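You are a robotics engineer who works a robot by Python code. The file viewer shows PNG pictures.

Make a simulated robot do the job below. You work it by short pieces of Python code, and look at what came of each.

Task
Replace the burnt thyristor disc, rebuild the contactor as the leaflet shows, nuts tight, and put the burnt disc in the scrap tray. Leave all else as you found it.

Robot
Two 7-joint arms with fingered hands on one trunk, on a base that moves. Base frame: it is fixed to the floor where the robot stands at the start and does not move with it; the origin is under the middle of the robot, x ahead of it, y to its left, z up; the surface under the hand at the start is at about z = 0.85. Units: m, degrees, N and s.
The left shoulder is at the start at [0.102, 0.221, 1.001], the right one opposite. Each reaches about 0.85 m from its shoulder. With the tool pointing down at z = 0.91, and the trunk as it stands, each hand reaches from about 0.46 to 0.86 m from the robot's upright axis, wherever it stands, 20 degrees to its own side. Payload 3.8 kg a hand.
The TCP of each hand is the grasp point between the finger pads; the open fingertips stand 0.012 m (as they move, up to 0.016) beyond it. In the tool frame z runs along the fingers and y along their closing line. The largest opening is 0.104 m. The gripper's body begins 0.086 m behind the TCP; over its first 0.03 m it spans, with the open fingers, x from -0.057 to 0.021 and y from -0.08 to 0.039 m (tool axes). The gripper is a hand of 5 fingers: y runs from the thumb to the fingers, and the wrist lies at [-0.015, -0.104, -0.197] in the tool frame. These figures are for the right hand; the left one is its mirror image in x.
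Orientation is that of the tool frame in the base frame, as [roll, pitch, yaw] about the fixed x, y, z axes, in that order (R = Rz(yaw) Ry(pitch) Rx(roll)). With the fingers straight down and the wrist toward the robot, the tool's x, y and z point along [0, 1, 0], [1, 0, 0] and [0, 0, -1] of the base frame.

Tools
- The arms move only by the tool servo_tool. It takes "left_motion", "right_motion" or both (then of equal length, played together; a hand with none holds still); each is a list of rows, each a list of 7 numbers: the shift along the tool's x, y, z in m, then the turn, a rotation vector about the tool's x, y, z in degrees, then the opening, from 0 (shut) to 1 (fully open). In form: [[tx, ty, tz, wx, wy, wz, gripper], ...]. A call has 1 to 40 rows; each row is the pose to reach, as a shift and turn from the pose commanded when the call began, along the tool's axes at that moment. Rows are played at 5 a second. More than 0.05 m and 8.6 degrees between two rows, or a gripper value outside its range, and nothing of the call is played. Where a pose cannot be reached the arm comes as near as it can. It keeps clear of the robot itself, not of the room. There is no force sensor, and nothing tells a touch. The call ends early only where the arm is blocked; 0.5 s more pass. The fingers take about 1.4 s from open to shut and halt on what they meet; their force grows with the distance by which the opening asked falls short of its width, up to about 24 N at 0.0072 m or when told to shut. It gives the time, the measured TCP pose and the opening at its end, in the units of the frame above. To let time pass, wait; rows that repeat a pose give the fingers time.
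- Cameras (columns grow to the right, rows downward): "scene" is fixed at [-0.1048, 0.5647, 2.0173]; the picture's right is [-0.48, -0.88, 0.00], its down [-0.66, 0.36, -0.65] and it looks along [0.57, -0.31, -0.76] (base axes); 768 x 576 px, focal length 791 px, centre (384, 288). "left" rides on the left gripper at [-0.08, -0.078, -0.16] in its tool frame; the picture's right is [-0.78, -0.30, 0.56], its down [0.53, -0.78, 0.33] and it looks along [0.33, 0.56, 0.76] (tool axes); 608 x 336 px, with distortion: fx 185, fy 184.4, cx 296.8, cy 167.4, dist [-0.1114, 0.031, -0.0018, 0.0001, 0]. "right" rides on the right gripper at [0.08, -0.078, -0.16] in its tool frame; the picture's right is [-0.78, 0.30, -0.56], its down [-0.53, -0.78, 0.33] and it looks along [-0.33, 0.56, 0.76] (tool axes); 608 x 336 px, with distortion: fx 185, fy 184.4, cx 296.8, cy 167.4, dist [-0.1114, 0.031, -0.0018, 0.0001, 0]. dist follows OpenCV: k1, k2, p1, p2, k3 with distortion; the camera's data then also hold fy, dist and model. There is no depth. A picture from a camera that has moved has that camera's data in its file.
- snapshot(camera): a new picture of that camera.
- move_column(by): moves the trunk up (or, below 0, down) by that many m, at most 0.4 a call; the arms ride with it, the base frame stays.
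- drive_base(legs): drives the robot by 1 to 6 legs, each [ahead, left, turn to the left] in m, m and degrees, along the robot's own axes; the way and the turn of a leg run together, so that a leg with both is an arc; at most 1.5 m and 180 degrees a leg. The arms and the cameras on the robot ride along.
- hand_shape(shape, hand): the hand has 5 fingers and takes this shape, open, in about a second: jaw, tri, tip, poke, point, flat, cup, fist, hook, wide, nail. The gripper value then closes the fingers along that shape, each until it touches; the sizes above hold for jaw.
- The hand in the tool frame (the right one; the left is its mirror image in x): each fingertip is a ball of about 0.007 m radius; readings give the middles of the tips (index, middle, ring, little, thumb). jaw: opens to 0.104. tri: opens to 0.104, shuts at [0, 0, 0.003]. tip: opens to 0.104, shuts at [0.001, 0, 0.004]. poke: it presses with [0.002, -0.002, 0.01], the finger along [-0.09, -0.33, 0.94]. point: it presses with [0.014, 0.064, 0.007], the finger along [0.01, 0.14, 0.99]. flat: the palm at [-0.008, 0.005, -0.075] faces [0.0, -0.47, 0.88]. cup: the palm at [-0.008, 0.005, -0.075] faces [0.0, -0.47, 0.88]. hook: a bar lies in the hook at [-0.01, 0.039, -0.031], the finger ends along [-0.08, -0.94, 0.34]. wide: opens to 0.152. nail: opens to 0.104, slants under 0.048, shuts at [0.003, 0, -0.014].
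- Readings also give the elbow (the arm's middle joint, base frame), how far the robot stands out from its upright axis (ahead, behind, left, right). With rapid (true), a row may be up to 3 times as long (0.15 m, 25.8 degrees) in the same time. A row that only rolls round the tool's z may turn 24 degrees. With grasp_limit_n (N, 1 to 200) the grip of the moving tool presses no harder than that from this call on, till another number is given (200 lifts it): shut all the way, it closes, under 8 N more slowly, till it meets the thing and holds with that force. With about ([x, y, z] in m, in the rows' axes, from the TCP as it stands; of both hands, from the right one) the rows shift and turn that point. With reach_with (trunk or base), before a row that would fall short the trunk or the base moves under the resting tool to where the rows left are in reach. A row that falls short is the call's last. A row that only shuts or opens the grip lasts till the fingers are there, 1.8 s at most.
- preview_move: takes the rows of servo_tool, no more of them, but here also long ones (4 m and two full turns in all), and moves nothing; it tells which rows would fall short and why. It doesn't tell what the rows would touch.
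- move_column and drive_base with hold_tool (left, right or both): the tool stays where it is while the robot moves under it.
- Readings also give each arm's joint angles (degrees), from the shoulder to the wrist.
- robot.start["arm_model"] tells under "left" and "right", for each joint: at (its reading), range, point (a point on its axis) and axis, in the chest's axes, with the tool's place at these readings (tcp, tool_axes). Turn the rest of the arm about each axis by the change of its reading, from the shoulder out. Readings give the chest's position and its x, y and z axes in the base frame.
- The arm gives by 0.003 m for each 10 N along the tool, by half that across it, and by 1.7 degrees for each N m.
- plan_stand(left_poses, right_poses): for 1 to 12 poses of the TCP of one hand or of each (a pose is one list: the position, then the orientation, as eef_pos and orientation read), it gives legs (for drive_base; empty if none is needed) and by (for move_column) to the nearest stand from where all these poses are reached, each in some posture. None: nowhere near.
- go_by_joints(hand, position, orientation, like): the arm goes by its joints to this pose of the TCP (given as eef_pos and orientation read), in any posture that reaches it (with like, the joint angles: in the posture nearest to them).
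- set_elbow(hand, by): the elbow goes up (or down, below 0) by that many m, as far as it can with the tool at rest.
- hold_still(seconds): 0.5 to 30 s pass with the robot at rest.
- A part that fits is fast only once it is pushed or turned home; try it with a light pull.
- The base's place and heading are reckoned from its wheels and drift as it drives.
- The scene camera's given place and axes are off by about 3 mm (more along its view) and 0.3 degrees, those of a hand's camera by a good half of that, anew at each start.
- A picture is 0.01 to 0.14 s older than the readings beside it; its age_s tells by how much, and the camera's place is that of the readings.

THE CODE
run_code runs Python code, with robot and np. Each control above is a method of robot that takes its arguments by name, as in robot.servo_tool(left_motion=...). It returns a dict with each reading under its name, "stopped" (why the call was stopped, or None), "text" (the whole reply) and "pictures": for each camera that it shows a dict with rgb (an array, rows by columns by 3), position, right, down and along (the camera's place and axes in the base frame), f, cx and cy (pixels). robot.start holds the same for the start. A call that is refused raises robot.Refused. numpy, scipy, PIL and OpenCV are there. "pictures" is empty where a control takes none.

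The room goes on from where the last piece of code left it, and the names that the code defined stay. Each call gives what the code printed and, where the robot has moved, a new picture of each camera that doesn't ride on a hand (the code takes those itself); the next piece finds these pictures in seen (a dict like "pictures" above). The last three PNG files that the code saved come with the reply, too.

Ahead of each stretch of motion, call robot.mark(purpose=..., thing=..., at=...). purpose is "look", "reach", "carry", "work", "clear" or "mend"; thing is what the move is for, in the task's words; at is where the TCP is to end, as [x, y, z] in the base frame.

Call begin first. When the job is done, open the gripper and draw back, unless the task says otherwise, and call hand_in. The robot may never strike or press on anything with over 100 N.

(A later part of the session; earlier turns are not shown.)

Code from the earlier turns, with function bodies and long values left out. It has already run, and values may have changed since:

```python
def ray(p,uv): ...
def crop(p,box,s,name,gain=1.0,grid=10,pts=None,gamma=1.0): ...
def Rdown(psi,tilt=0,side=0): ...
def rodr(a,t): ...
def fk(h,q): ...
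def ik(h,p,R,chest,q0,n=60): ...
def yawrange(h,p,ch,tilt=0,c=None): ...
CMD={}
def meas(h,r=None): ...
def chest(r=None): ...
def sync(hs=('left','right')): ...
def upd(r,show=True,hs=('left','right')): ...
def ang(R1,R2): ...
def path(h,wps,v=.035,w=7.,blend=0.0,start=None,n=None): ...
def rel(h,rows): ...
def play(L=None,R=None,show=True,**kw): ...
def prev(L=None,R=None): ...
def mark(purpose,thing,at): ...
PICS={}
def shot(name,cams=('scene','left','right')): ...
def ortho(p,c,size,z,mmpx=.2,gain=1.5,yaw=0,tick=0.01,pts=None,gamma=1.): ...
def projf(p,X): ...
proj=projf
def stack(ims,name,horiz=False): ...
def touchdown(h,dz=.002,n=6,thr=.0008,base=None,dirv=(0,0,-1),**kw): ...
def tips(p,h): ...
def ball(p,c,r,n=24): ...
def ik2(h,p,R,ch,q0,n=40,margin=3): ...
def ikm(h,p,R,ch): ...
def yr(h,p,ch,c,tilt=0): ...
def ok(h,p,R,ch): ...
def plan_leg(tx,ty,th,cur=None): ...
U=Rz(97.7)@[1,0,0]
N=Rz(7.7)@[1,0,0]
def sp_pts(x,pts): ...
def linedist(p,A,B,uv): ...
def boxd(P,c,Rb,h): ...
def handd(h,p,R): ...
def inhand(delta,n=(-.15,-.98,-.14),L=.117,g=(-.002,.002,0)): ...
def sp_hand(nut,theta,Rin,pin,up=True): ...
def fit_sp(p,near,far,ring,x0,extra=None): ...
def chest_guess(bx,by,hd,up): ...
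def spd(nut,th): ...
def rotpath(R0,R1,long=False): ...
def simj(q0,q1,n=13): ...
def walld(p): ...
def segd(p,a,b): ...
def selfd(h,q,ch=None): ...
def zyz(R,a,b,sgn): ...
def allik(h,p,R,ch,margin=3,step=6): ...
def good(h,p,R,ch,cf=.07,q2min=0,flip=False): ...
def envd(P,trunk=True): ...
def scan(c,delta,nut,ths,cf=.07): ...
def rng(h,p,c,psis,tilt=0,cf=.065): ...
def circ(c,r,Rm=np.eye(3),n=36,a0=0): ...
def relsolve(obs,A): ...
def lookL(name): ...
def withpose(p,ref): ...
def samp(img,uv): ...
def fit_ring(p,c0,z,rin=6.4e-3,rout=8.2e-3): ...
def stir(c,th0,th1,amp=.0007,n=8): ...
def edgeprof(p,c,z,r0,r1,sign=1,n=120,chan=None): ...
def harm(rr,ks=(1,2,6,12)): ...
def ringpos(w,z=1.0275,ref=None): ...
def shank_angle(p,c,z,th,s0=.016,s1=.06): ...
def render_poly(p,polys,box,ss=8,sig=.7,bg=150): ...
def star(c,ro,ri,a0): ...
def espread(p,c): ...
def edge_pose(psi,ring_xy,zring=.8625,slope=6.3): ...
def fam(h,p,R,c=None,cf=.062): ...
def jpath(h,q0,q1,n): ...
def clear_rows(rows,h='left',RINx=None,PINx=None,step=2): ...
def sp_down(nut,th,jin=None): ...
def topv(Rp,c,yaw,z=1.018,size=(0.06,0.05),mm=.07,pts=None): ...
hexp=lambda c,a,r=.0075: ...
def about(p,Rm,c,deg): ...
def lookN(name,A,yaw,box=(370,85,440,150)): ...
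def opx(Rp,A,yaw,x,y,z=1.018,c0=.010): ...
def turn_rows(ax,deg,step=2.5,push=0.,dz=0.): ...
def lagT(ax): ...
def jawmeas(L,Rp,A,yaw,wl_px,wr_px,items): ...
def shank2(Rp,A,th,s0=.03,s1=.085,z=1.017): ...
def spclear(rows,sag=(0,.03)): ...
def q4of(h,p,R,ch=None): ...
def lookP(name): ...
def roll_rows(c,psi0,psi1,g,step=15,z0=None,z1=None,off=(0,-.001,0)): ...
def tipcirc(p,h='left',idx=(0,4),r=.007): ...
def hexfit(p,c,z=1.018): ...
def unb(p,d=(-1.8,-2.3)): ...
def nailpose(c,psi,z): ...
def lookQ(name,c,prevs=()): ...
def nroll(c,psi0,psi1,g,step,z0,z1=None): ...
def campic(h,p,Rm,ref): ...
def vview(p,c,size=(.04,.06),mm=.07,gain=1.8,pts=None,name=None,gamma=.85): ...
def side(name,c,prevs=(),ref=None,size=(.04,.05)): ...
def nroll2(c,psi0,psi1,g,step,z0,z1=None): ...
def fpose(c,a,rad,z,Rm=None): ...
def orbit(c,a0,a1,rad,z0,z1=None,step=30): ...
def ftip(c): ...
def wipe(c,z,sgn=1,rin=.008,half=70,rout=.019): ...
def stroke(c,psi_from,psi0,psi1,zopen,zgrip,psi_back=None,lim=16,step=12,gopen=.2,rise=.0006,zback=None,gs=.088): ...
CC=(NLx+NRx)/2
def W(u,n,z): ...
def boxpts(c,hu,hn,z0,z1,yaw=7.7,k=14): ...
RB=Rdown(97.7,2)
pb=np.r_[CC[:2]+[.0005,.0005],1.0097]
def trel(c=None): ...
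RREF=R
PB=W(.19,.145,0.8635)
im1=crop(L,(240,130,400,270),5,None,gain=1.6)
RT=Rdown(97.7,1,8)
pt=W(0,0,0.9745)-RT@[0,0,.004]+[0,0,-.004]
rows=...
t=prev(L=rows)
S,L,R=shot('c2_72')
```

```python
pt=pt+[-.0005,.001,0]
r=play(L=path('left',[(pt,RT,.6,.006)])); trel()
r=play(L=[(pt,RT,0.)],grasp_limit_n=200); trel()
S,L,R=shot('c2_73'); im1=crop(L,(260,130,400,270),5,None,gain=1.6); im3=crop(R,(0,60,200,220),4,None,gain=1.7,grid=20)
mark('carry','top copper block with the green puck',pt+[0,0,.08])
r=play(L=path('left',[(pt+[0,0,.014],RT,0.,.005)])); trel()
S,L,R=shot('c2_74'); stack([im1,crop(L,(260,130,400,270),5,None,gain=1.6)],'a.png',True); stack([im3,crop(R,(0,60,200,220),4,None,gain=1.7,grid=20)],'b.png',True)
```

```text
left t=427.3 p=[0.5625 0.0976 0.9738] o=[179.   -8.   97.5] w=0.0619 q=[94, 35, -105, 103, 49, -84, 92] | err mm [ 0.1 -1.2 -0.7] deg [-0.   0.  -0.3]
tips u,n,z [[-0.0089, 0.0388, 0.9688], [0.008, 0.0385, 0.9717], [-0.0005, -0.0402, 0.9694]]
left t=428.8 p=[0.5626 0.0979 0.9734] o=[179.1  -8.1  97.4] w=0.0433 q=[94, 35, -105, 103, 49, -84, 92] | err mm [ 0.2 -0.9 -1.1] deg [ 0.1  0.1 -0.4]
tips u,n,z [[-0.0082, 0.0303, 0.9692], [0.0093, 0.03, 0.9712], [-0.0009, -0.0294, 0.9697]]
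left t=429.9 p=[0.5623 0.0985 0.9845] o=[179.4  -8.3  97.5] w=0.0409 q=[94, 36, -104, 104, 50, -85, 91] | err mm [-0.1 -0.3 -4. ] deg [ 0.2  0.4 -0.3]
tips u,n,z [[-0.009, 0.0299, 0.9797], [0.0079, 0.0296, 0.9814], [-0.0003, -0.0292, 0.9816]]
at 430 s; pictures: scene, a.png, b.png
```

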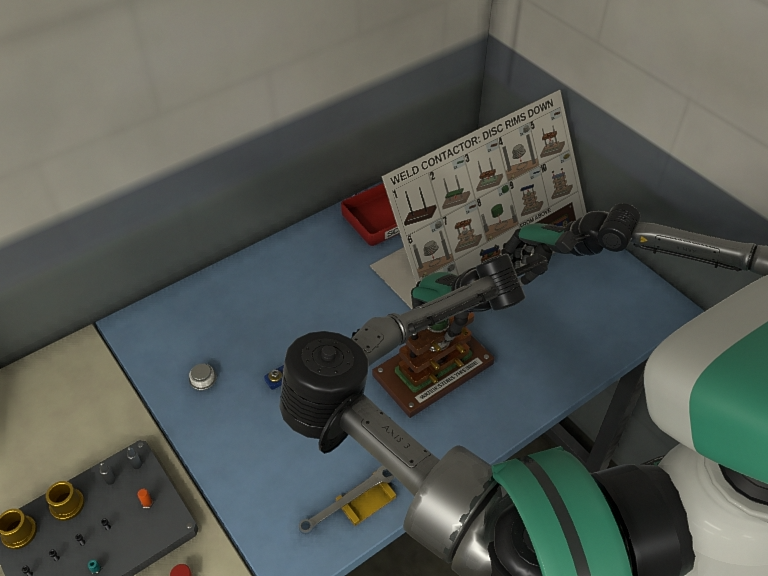

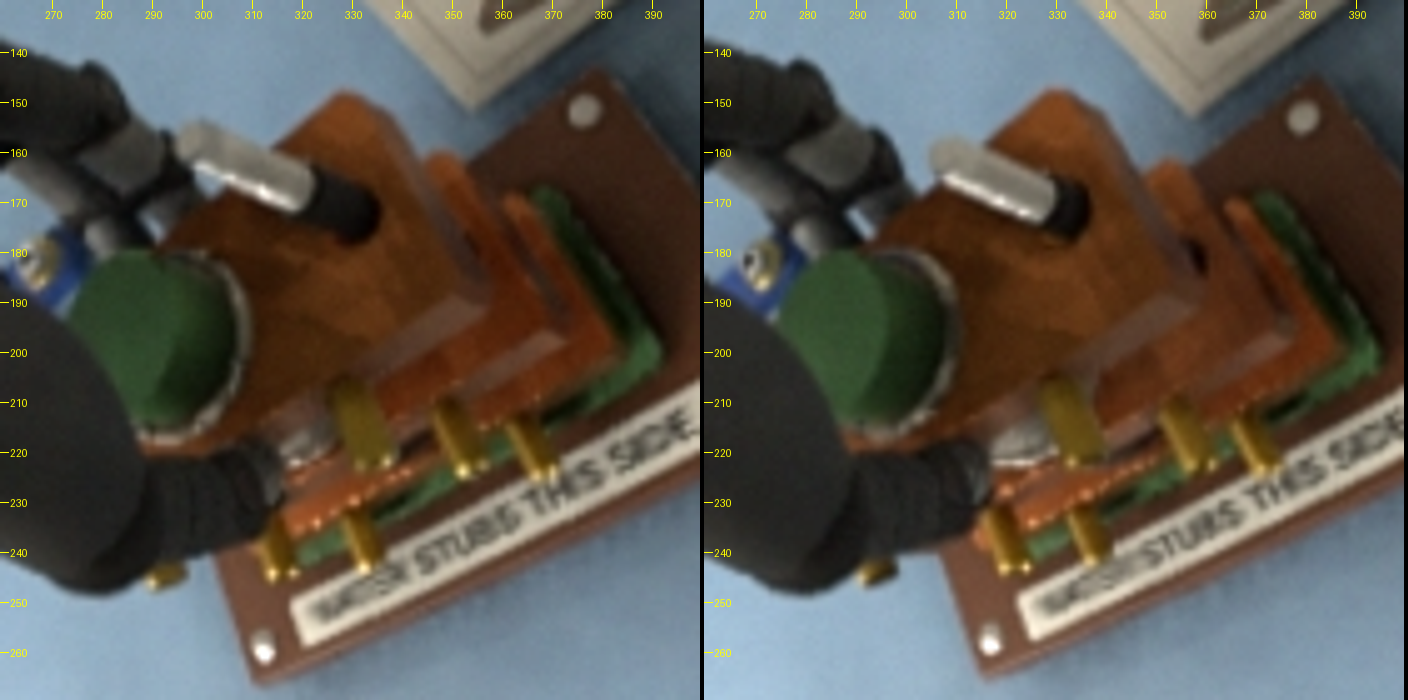

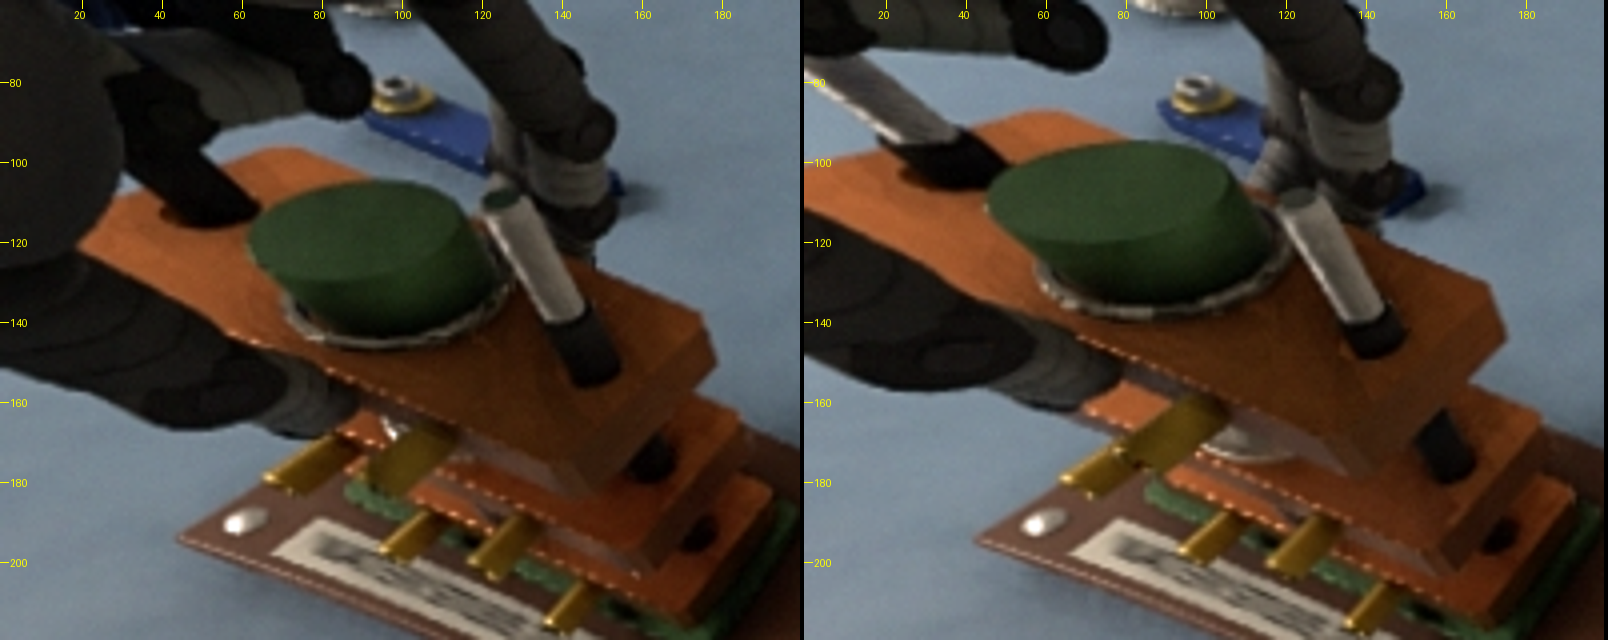

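```python
PTB=pt+W(.19,.05,0)-W(0,0,0); PTB[2]=0.8625
rows=path('left',[(pt+[0,0,.045],RT,0.,.016),(pt+[0,0,.083],RT,0.,.022),(pt+.06*U+.04*N+[0,0,.085],RT,0.,.035),(pt+.16*U+.055*N+[0,0,.03],RT,0.,.045),(PTB+[0,0,.06],RT,0.,.045),(PTB+[0,0,.016],RT,0.,.025)],blend=.4)
t=prev(L=rows); print(len(rows),t[:100]); print([(round((a-pt)@U*1e3),round((a-pt)@N*1e3),round((a-pt)[2]*1e3)) for a,b,c in rows])
mark('carry','top copper block with the green puck',PTB)
r=play(L=rows); trel()
S,L,R=shot('c2_75'); stack([crop(PICS['c2_74','l'],(260,130,400,270),5,None,gain=1.6),crop(L,(260,130,400,270),5,None,gain=1.6)],'a.png',True); crop(R,(0,40,240,240),5,'b.png',gain=1.7,grid=20)
```

```text
13 every row is in reach
left fingertips at the last pose, as now bent (base frame): [[0.617, 0.288, 0.
[(0, 0, 22), (0, 0, 38), (0, 0, 57), (1, 1, 78), (24, 16, 84), (54, 35, 84), (90, 44, 69), (129, 50, 47), (162, 54, 21), (179, 52, -21), (190, 50, -58), (190, 50, -83), (190, 50, -96)]
left t=433.1 p=[0.5867 0.2922 0.876 ] o=[179.   -8.   97.7] w=0.0403 q=[87, 62, -113, 105, 35, -61, 84] | err mm [ 0.2 -1.6 -2.5] deg [-0.   0.  -0.1]
tips u,n,z [[0.1797, 0.0801, 0.8714], [0.1967, 0.0797, 0.8731], [0.1883, 0.0209, 0.8729]]
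at 433 s; pictures: scene, a.png, b.png
```

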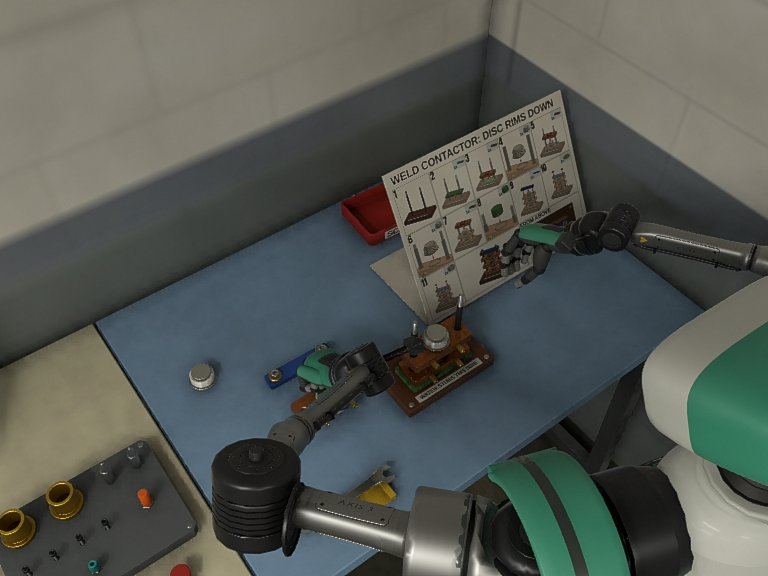

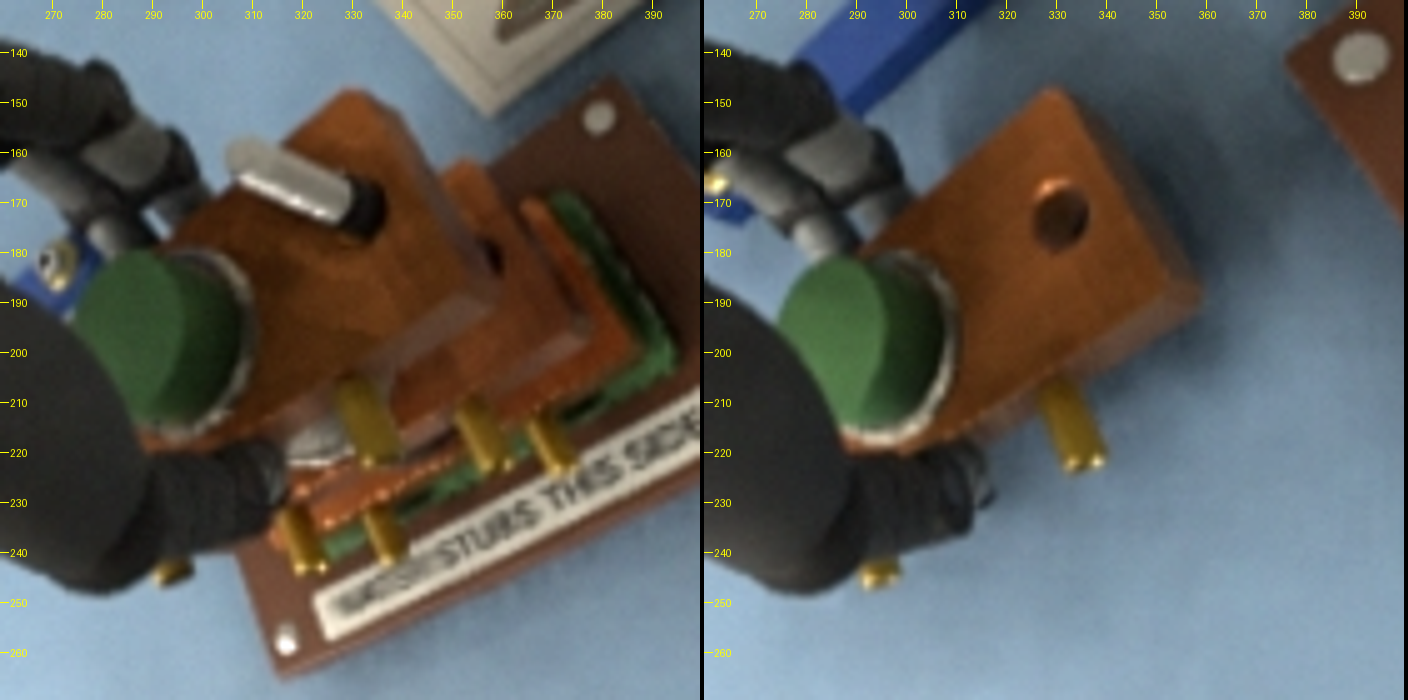

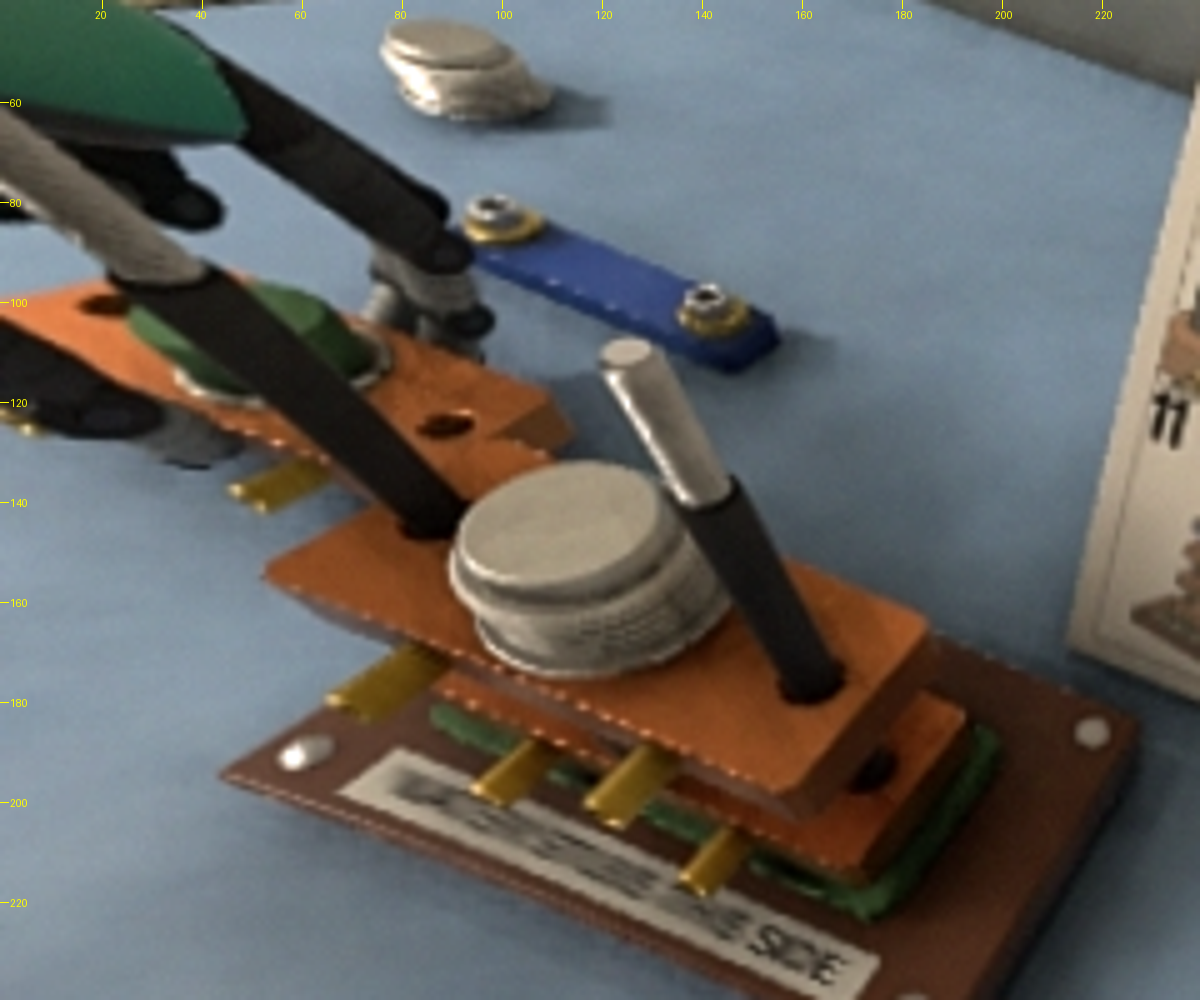

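```python
PTB[2]=0.862
r=play(L=path('left',[(PTB+[0,0,.005],RT,0.,.006),(PTB,RT,0.,.0025)])); trel()
S,L,R=shot('c2_76'); im1=crop(L,(260,130,400,270),5,None,gain=1.6)
TOPG=(PTB.copy(),RT.copy(),meas('left')[0].copy())
mark('clear','top copper block with the green puck',PTB+[0,0,.07])
r=play(L=[(PTB,RT,.47),(PTB,RT,.58),(PTB+[0,0,.008],RT,.63),(PTB+[0,0,.03],RT,.64),(PTB+[0,0,.06],RT,.64)])
S,L,R=shot('c2_77'); stack([im1,crop(L,(260,130,400,270),5,None,gain=1.6)],'a.png',True)
Rr_=withpose(R,RREF)
pts=np.vstack([circ(W(0,0,.965),.0175),circ(W(0,0,.942),.023),boxpts(CC,.060,.0235,.924,.938)])
crop(R,(40,100,200,220),8,'b.png',gain=1.7,pts=proj(Rr_,pts)); crop(S,(390,280,490,390),9,'c.png',gain=1.7,pts=proj(unb(S,(-.5,-.9)),pts))
```

```text
left t=434.5 p=[0.586  0.2937 0.8636] o=[179.1  -8.1  97.7] w=0.0403 q=[85, 61, -113, 103, 34, -60, 85] | err mm [-0.5 -0.1  1.6] deg [ 0.1  0.1 -0.1]
tips u,n,z [[0.1813, 0.0796, 0.8589], [0.1983, 0.0792, 0.8606], [0.1903, 0.0199, 0.8591]]
left t=436.6 p=[0.5887 0.2947 0.9204] o=[178.9  -8.1  97.7] w=0.0671 q=[90, 65, -110, 108, 40, -64, 79] | err mm [ 2.2  0.9 -1.6] deg [ 0.1 -0.1 -0.2]
at 437 s; pictures: scene, a.png, b.png, c.png
```

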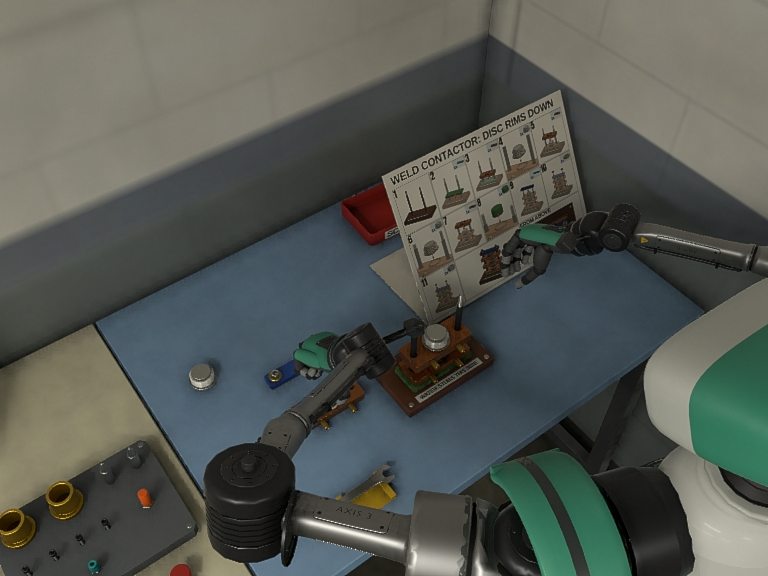

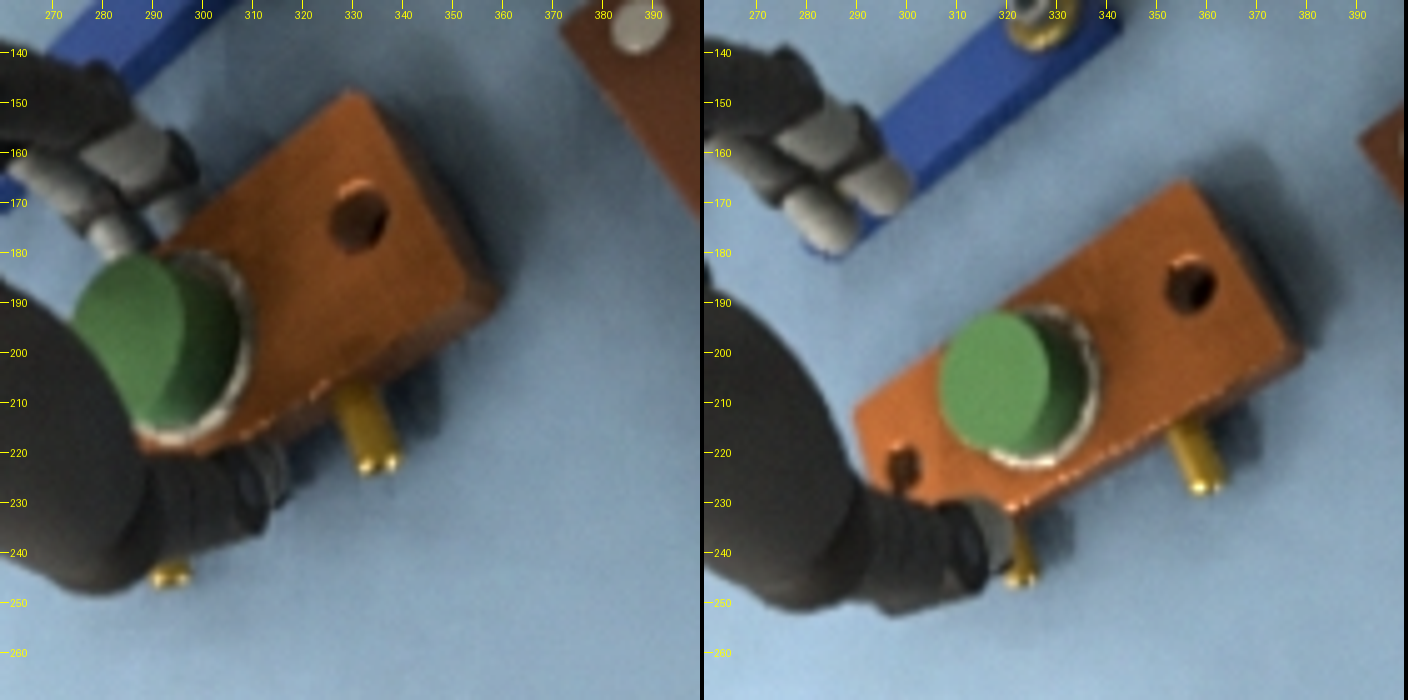

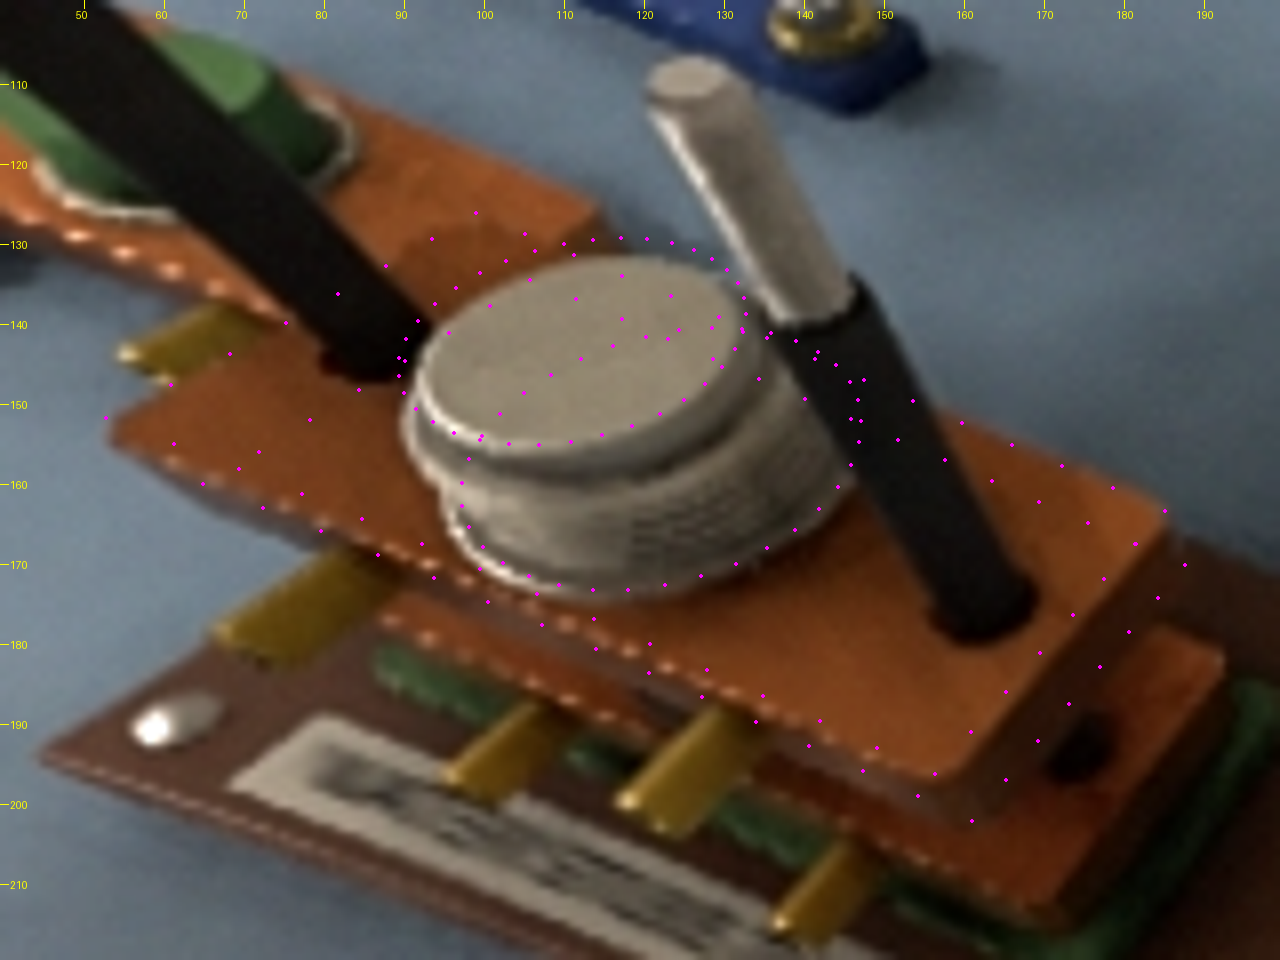

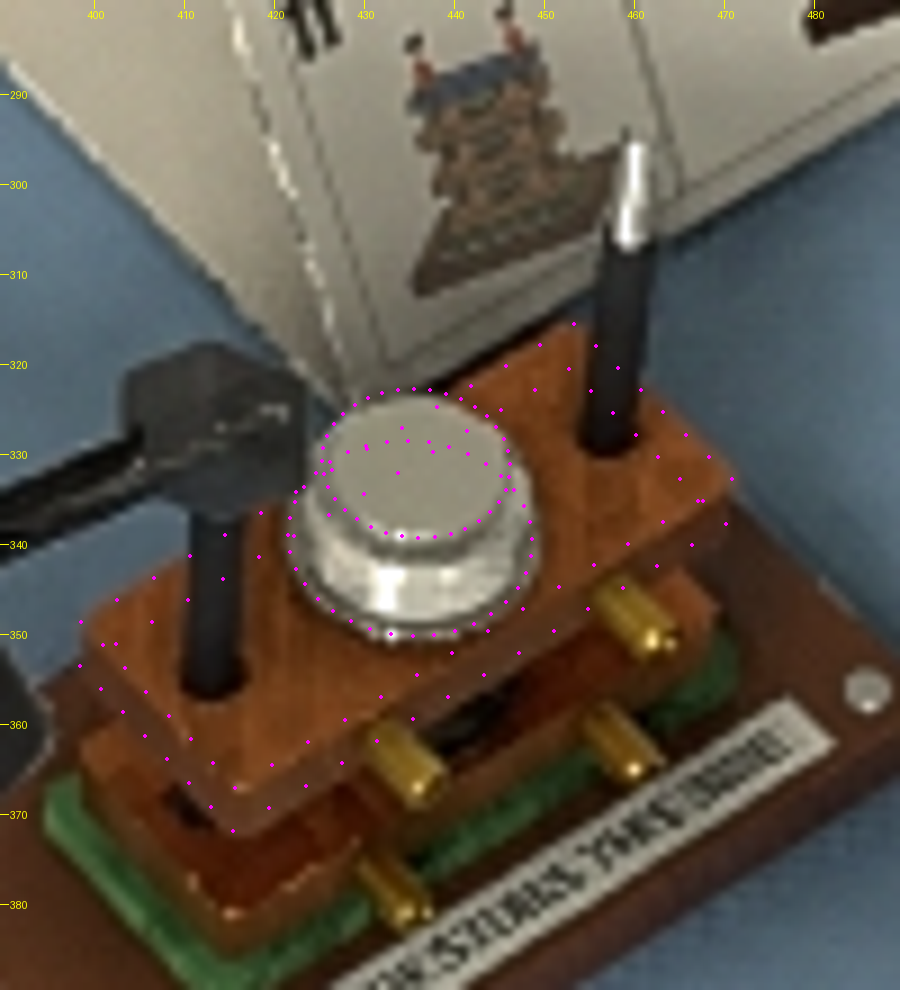

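```python
def onplane_tool(pic,uv,x,st):
    P,Rm=meas('left',st); v=ray(pic,np.array([uv],float))[0]; o=pic['position']; t=(x-(o-P)@Rm[:,0])/(v@Rm[:,0]); return Rm.T@(o+t*v-P)
p72=withpose(PICS['c2_72','r'],RREF); st=PICS['c2_72','l']['state']
print(np.array(st['left_fingertips']))
for nm,uv,x in (('ring DIP centre',(30,70),.026),('ring DIP bottom',(35,80),.026),('ring PIP centre',(76,61),.028),('ring PIP bottom',(79,71),.028),('index tip',(144,107),-.008),('index DIP',(151,96),-.008),('index PIP',(146,75),-.008),('palm corner',(92,33),-.015)):
    print(nm,onplane_tool(p72,uv,x,st).round(4))
crop(PICS['c2_72','r'],(0,0,130,110),10,'a.png',gain=3,gamma=.8)
crop(PICS['c2_71','r'],(0,0,150,110),9,'b.png',gain=3,gamma=.8)
```

```text
[[-0.0091  0.0399  0.0041]
 [ 0.0077  0.0412  0.0042]
 [ 0.0253 -0.0071 -0.0566]
 [ 0.0365 -0.0072 -0.0622]
 [ 0.0001 -0.0421  0.0028]]
ring DIP centre [ 0.026  -0.0016 -0.0351]
ring DIP bottom [ 0.026  -0.0039 -0.0289]
ring PIP centre [ 0.028   0.0249 -0.0333]
ring PIP bottom [ 0.028   0.0224 -0.0259]
index tip [-0.008   0.0384  0.0022]
index DIP [-0.008   0.0502 -0.0048]
index PIP [-0.008   0.0513 -0.0291]
palm corner [-0.015   0.0188 -0.0762]
at 437 s; pictures: a.png, b.png
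```

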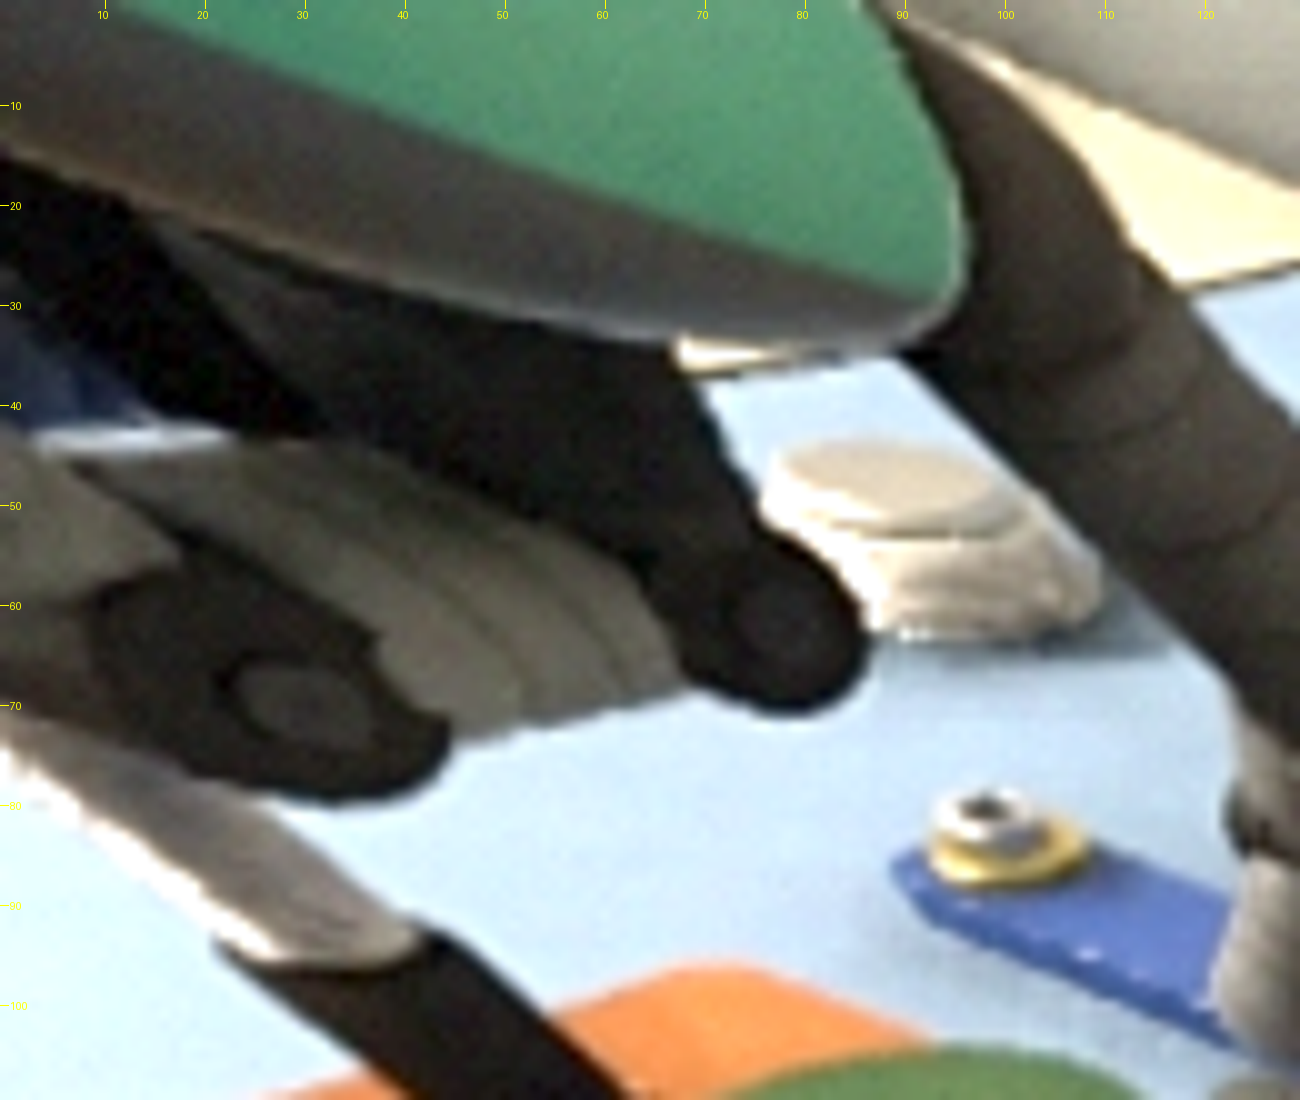

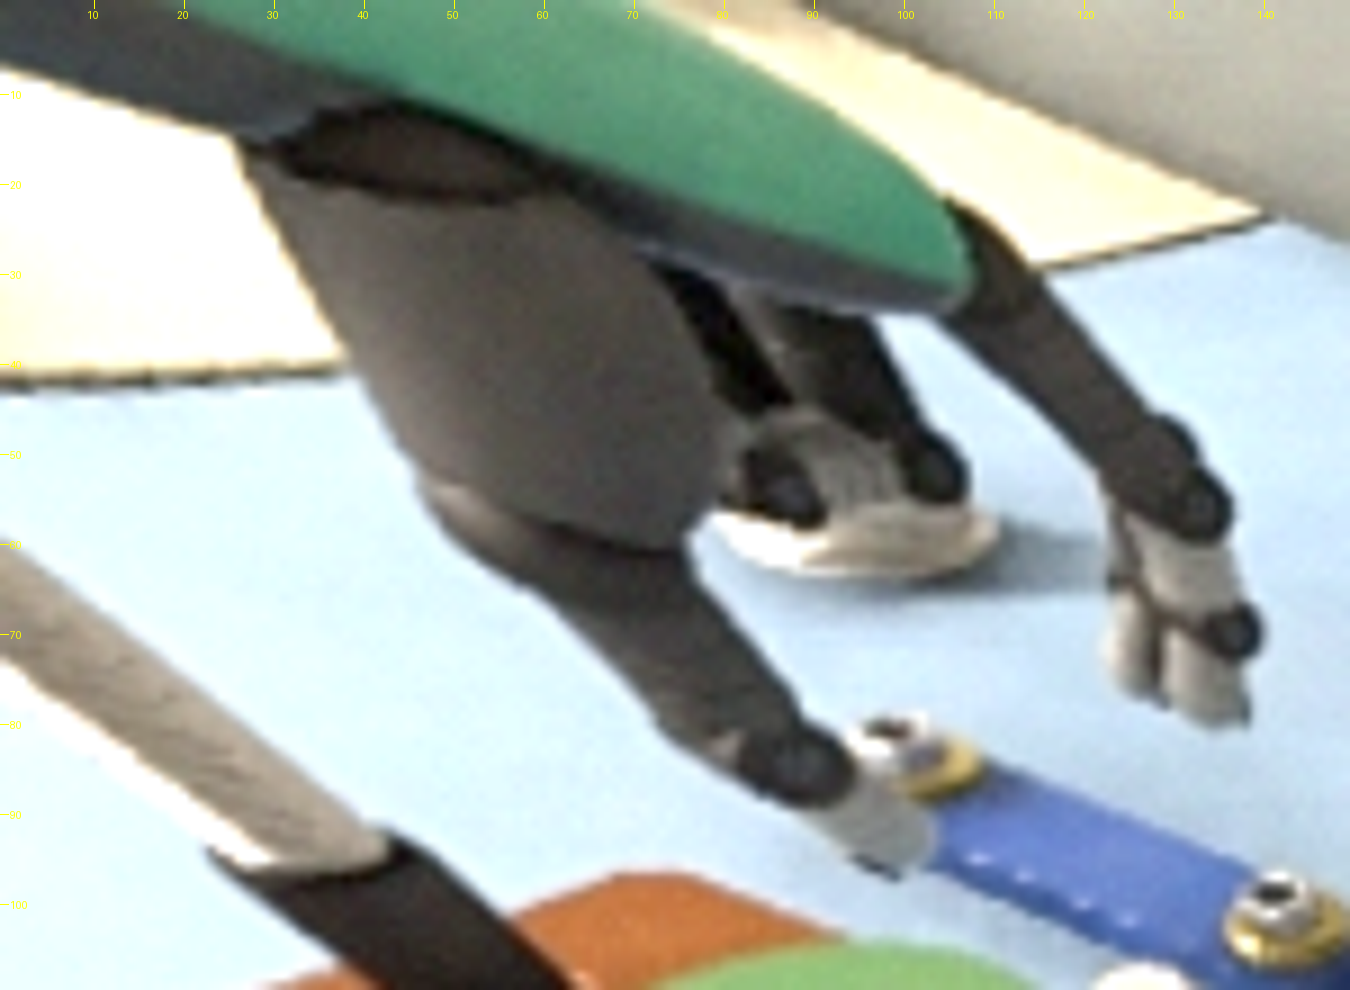

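```python
RM=Rdown(97.7,1,12)
pm=W(-.0005,0,0.931)-RM@[0,0,.004]; print(pm)
mark('reach','middle copper block with the good disc',pm)
p,Rm=CMD['left']
rows=path('left',[(p+[0,0,.06],RT,.64),(W(.13,.03,1.05),RM,.64),(W(0.02,0,1.06),RM,.64),(pm+[0,0,.10],RM,.64,.025),(pm+[0,0,.022],RM,.62,.022)],v=.045,blend=.4)
t=prev(L=rows); print(len(rows),t[:100]); print([(round((a-pm)@U*1e3),round((a-pm)@N*1e3),round((a-pm)[2]*1e3)) for a,b,c in rows])
r=play(L=rows); trel()
S,L,R=shot('c2_78'); crop(R,(0,0,240,220),5,'a.png',gain=2.2,grid=20); stack([crop(L,(240,110,400,270),5,None,gain=1.6),crop(S,(380,270,500,380),7,None,gain=1.8)],'b.png',True)
```

```text
[0.563  0.0971 0.9349]
12 every row is in reach
left fingertips at the last pose, as now bent (base frame): [[0.604, 0.095, 0.
[(192, 50, 9), (186, 48, 51), (159, 39, 84), (128, 29, 112), (87, 18, 119), (45, 6, 123), (14, 0, 117), (1, 0, 97), (0, 0, 76), (0, 0, 54), (0, 0, 33), (0, 0, 22)]
left t=439.4 p=[0.5631 0.0964 0.9585] o=[179.2 -12.   97.8] w=0.0655 q=[93, 32, -106, 100, 49, -86, 91] | err mm [ 0.1 -0.7  1.6] deg [-0.   0.2 -0.1]
tips u,n,z [[-0.0094, 0.0398, 0.9522], [0.0079, 0.0404, 0.9568], [-0.0012, -0.0411, 0.9553]]
at 439 s; pictures: scene, a.png, b.png
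```

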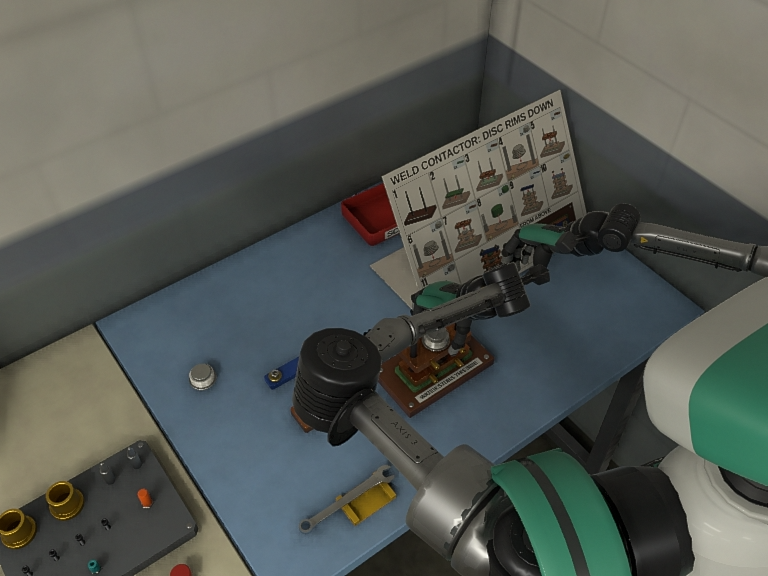

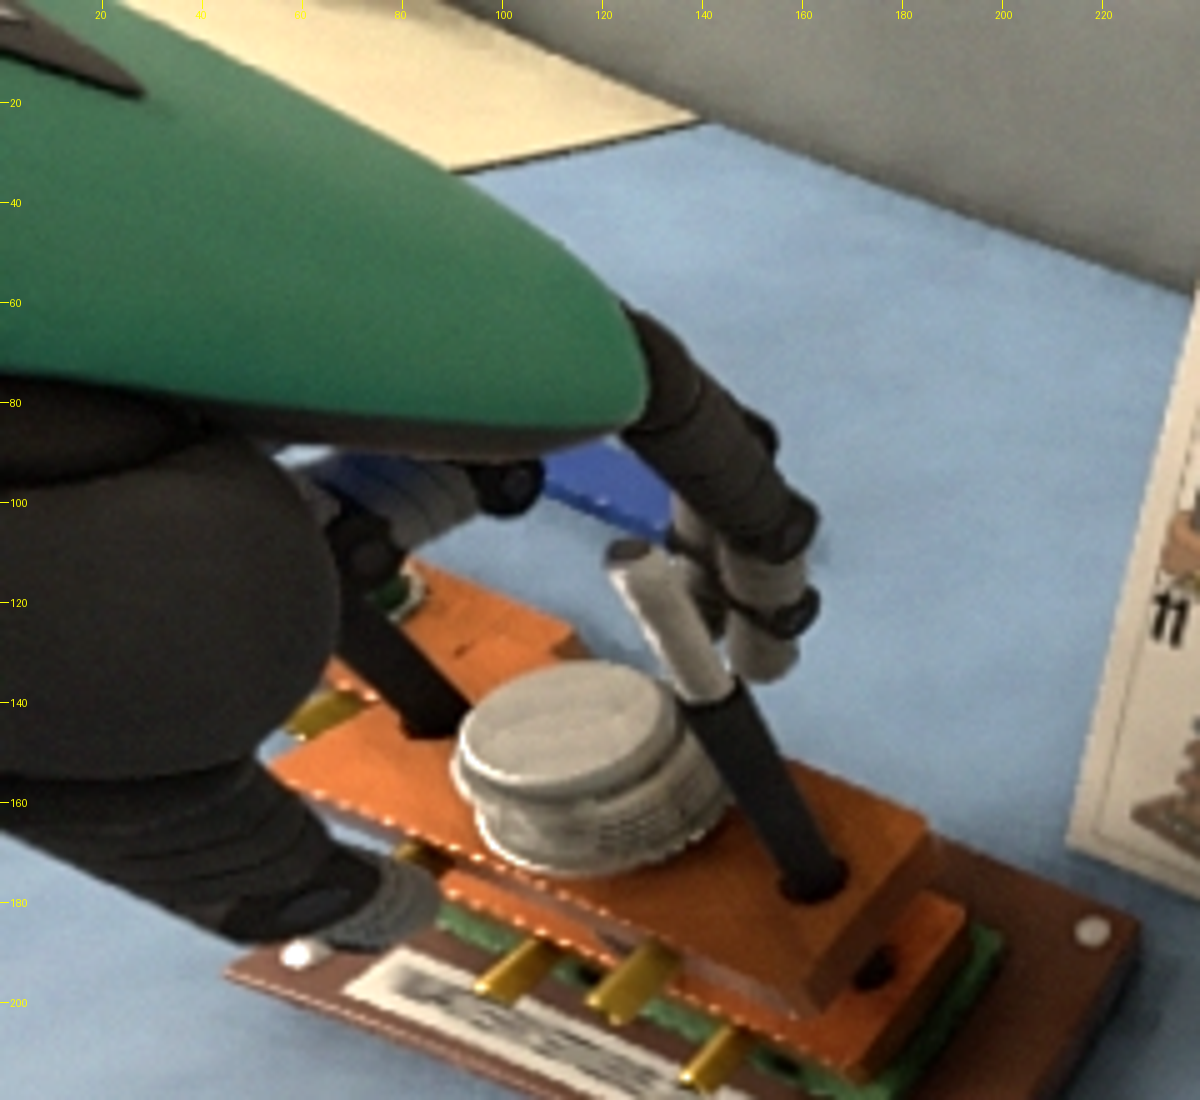

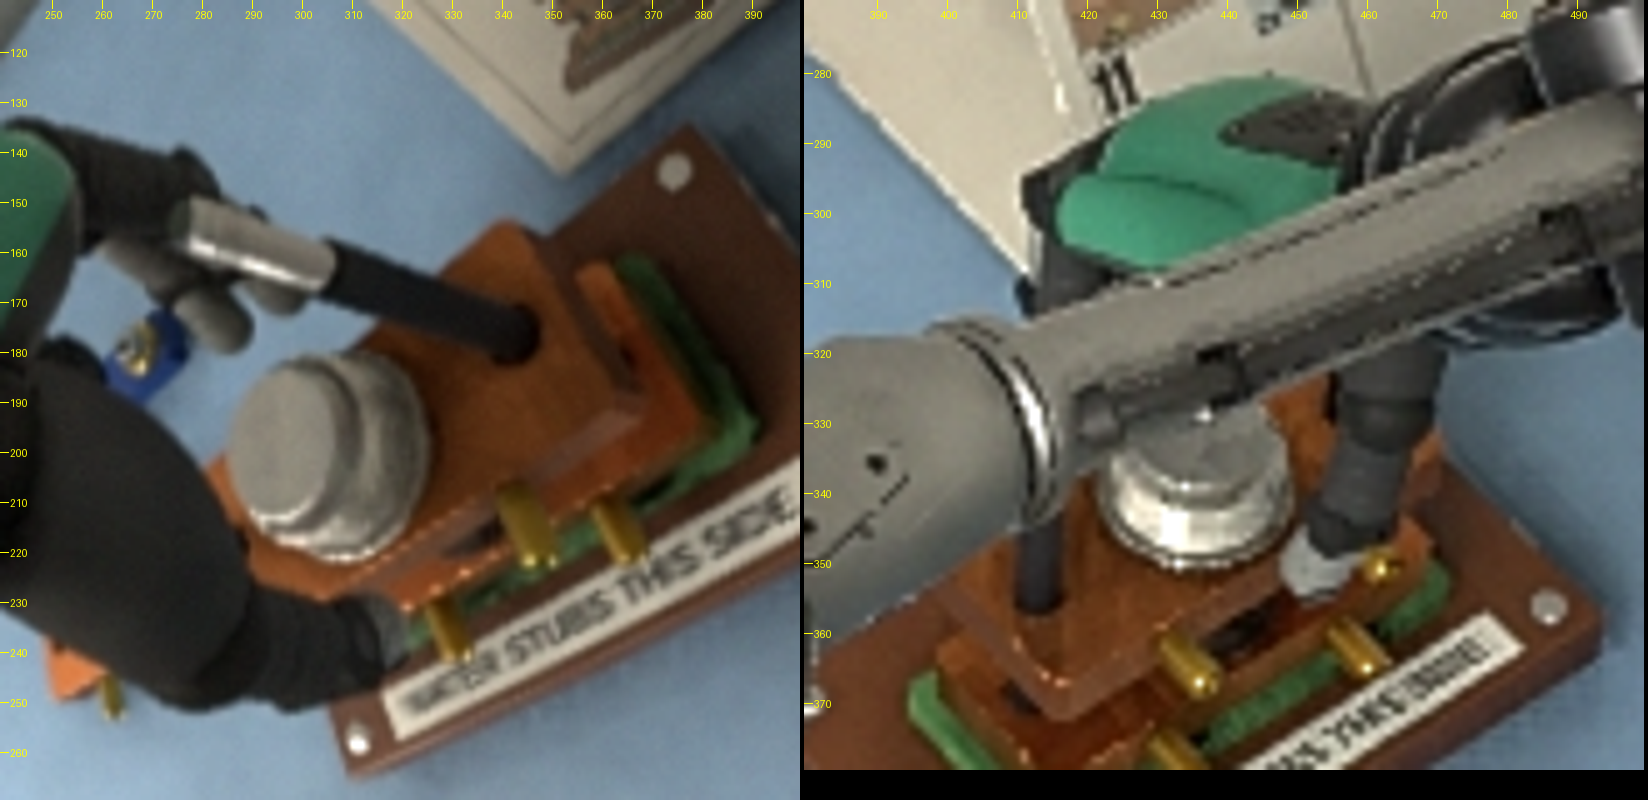

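```python
pm=pm+[0,.0005,-.0005]
r=play(L=path('left',[(pm+[0,0,.010],RM,.6,.005)])); trel()
e=meas('left')[0]-CMD['left'][0]
if e[2]<.003 and np.hypot(*e[:2])<.003:
    r=play(L=path('left',[(pm,RM,.6,.004)])); trel()
    e=meas('left')[0]-CMD['left'][0]
    if e[2]<.003 and np.hypot(*e[:2])<.003:
        r=play(L=[(pm,RM,0.)]); trel()
S,L,R=shot('c2_79'); crop(R,(0,20,240,240),5,'a.png',gain=2.2,grid=20); stack([crop(L,(220,110,380,270),5,None,gain=1.6),crop(S,(380,270,500,380),7,None,gain=1.8)],'b.png',True)
```

```text
left t=440.5 p=[0.5613 0.0967 0.9434] o=[179.1 -12.   97.9] w=0.0628 q=[91, 32, -107, 99, 48, -85, 92] | err mm [-1.7 -0.9 -1. ] deg [-0.   0.1  0. ]
tips u,n,z [[-0.0092, 0.0369, 0.9388], [0.007, 0.0372, 0.9416], [-0.0002, -0.0405, 0.94]]
left t=441.7 p=[0.5632 0.0969 0.9351] o=[179.1 -12.   97.9] w=0.0628 q=[90, 31, -107, 98, 47, -84, 92] | err mm [ 0.2 -0.7  0.7] deg [-0.   0.1  0. ]
tips u,n,z [[-0.0093, 0.0388, 0.9305], [0.007, 0.0391, 0.9333], [-0.0002, -0.0385, 0.9317]]
left t=443.2 p=[0.5636 0.0971 0.9348] o=[179.1 -12.   97.9] w=0.0426 q=[90, 31, -107, 98, 47, -84, 92] | err mm [ 0.6 -0.5  0.4] deg [-0.   0.1  0. ]
tips u,n,z [[-0.0087, 0.0295, 0.9299], [0.0079, 0.0298, 0.9337], [-0.0005, -0.0294, 0.9313]]
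at 443 s; pictures: scene, a.png, b.png
```

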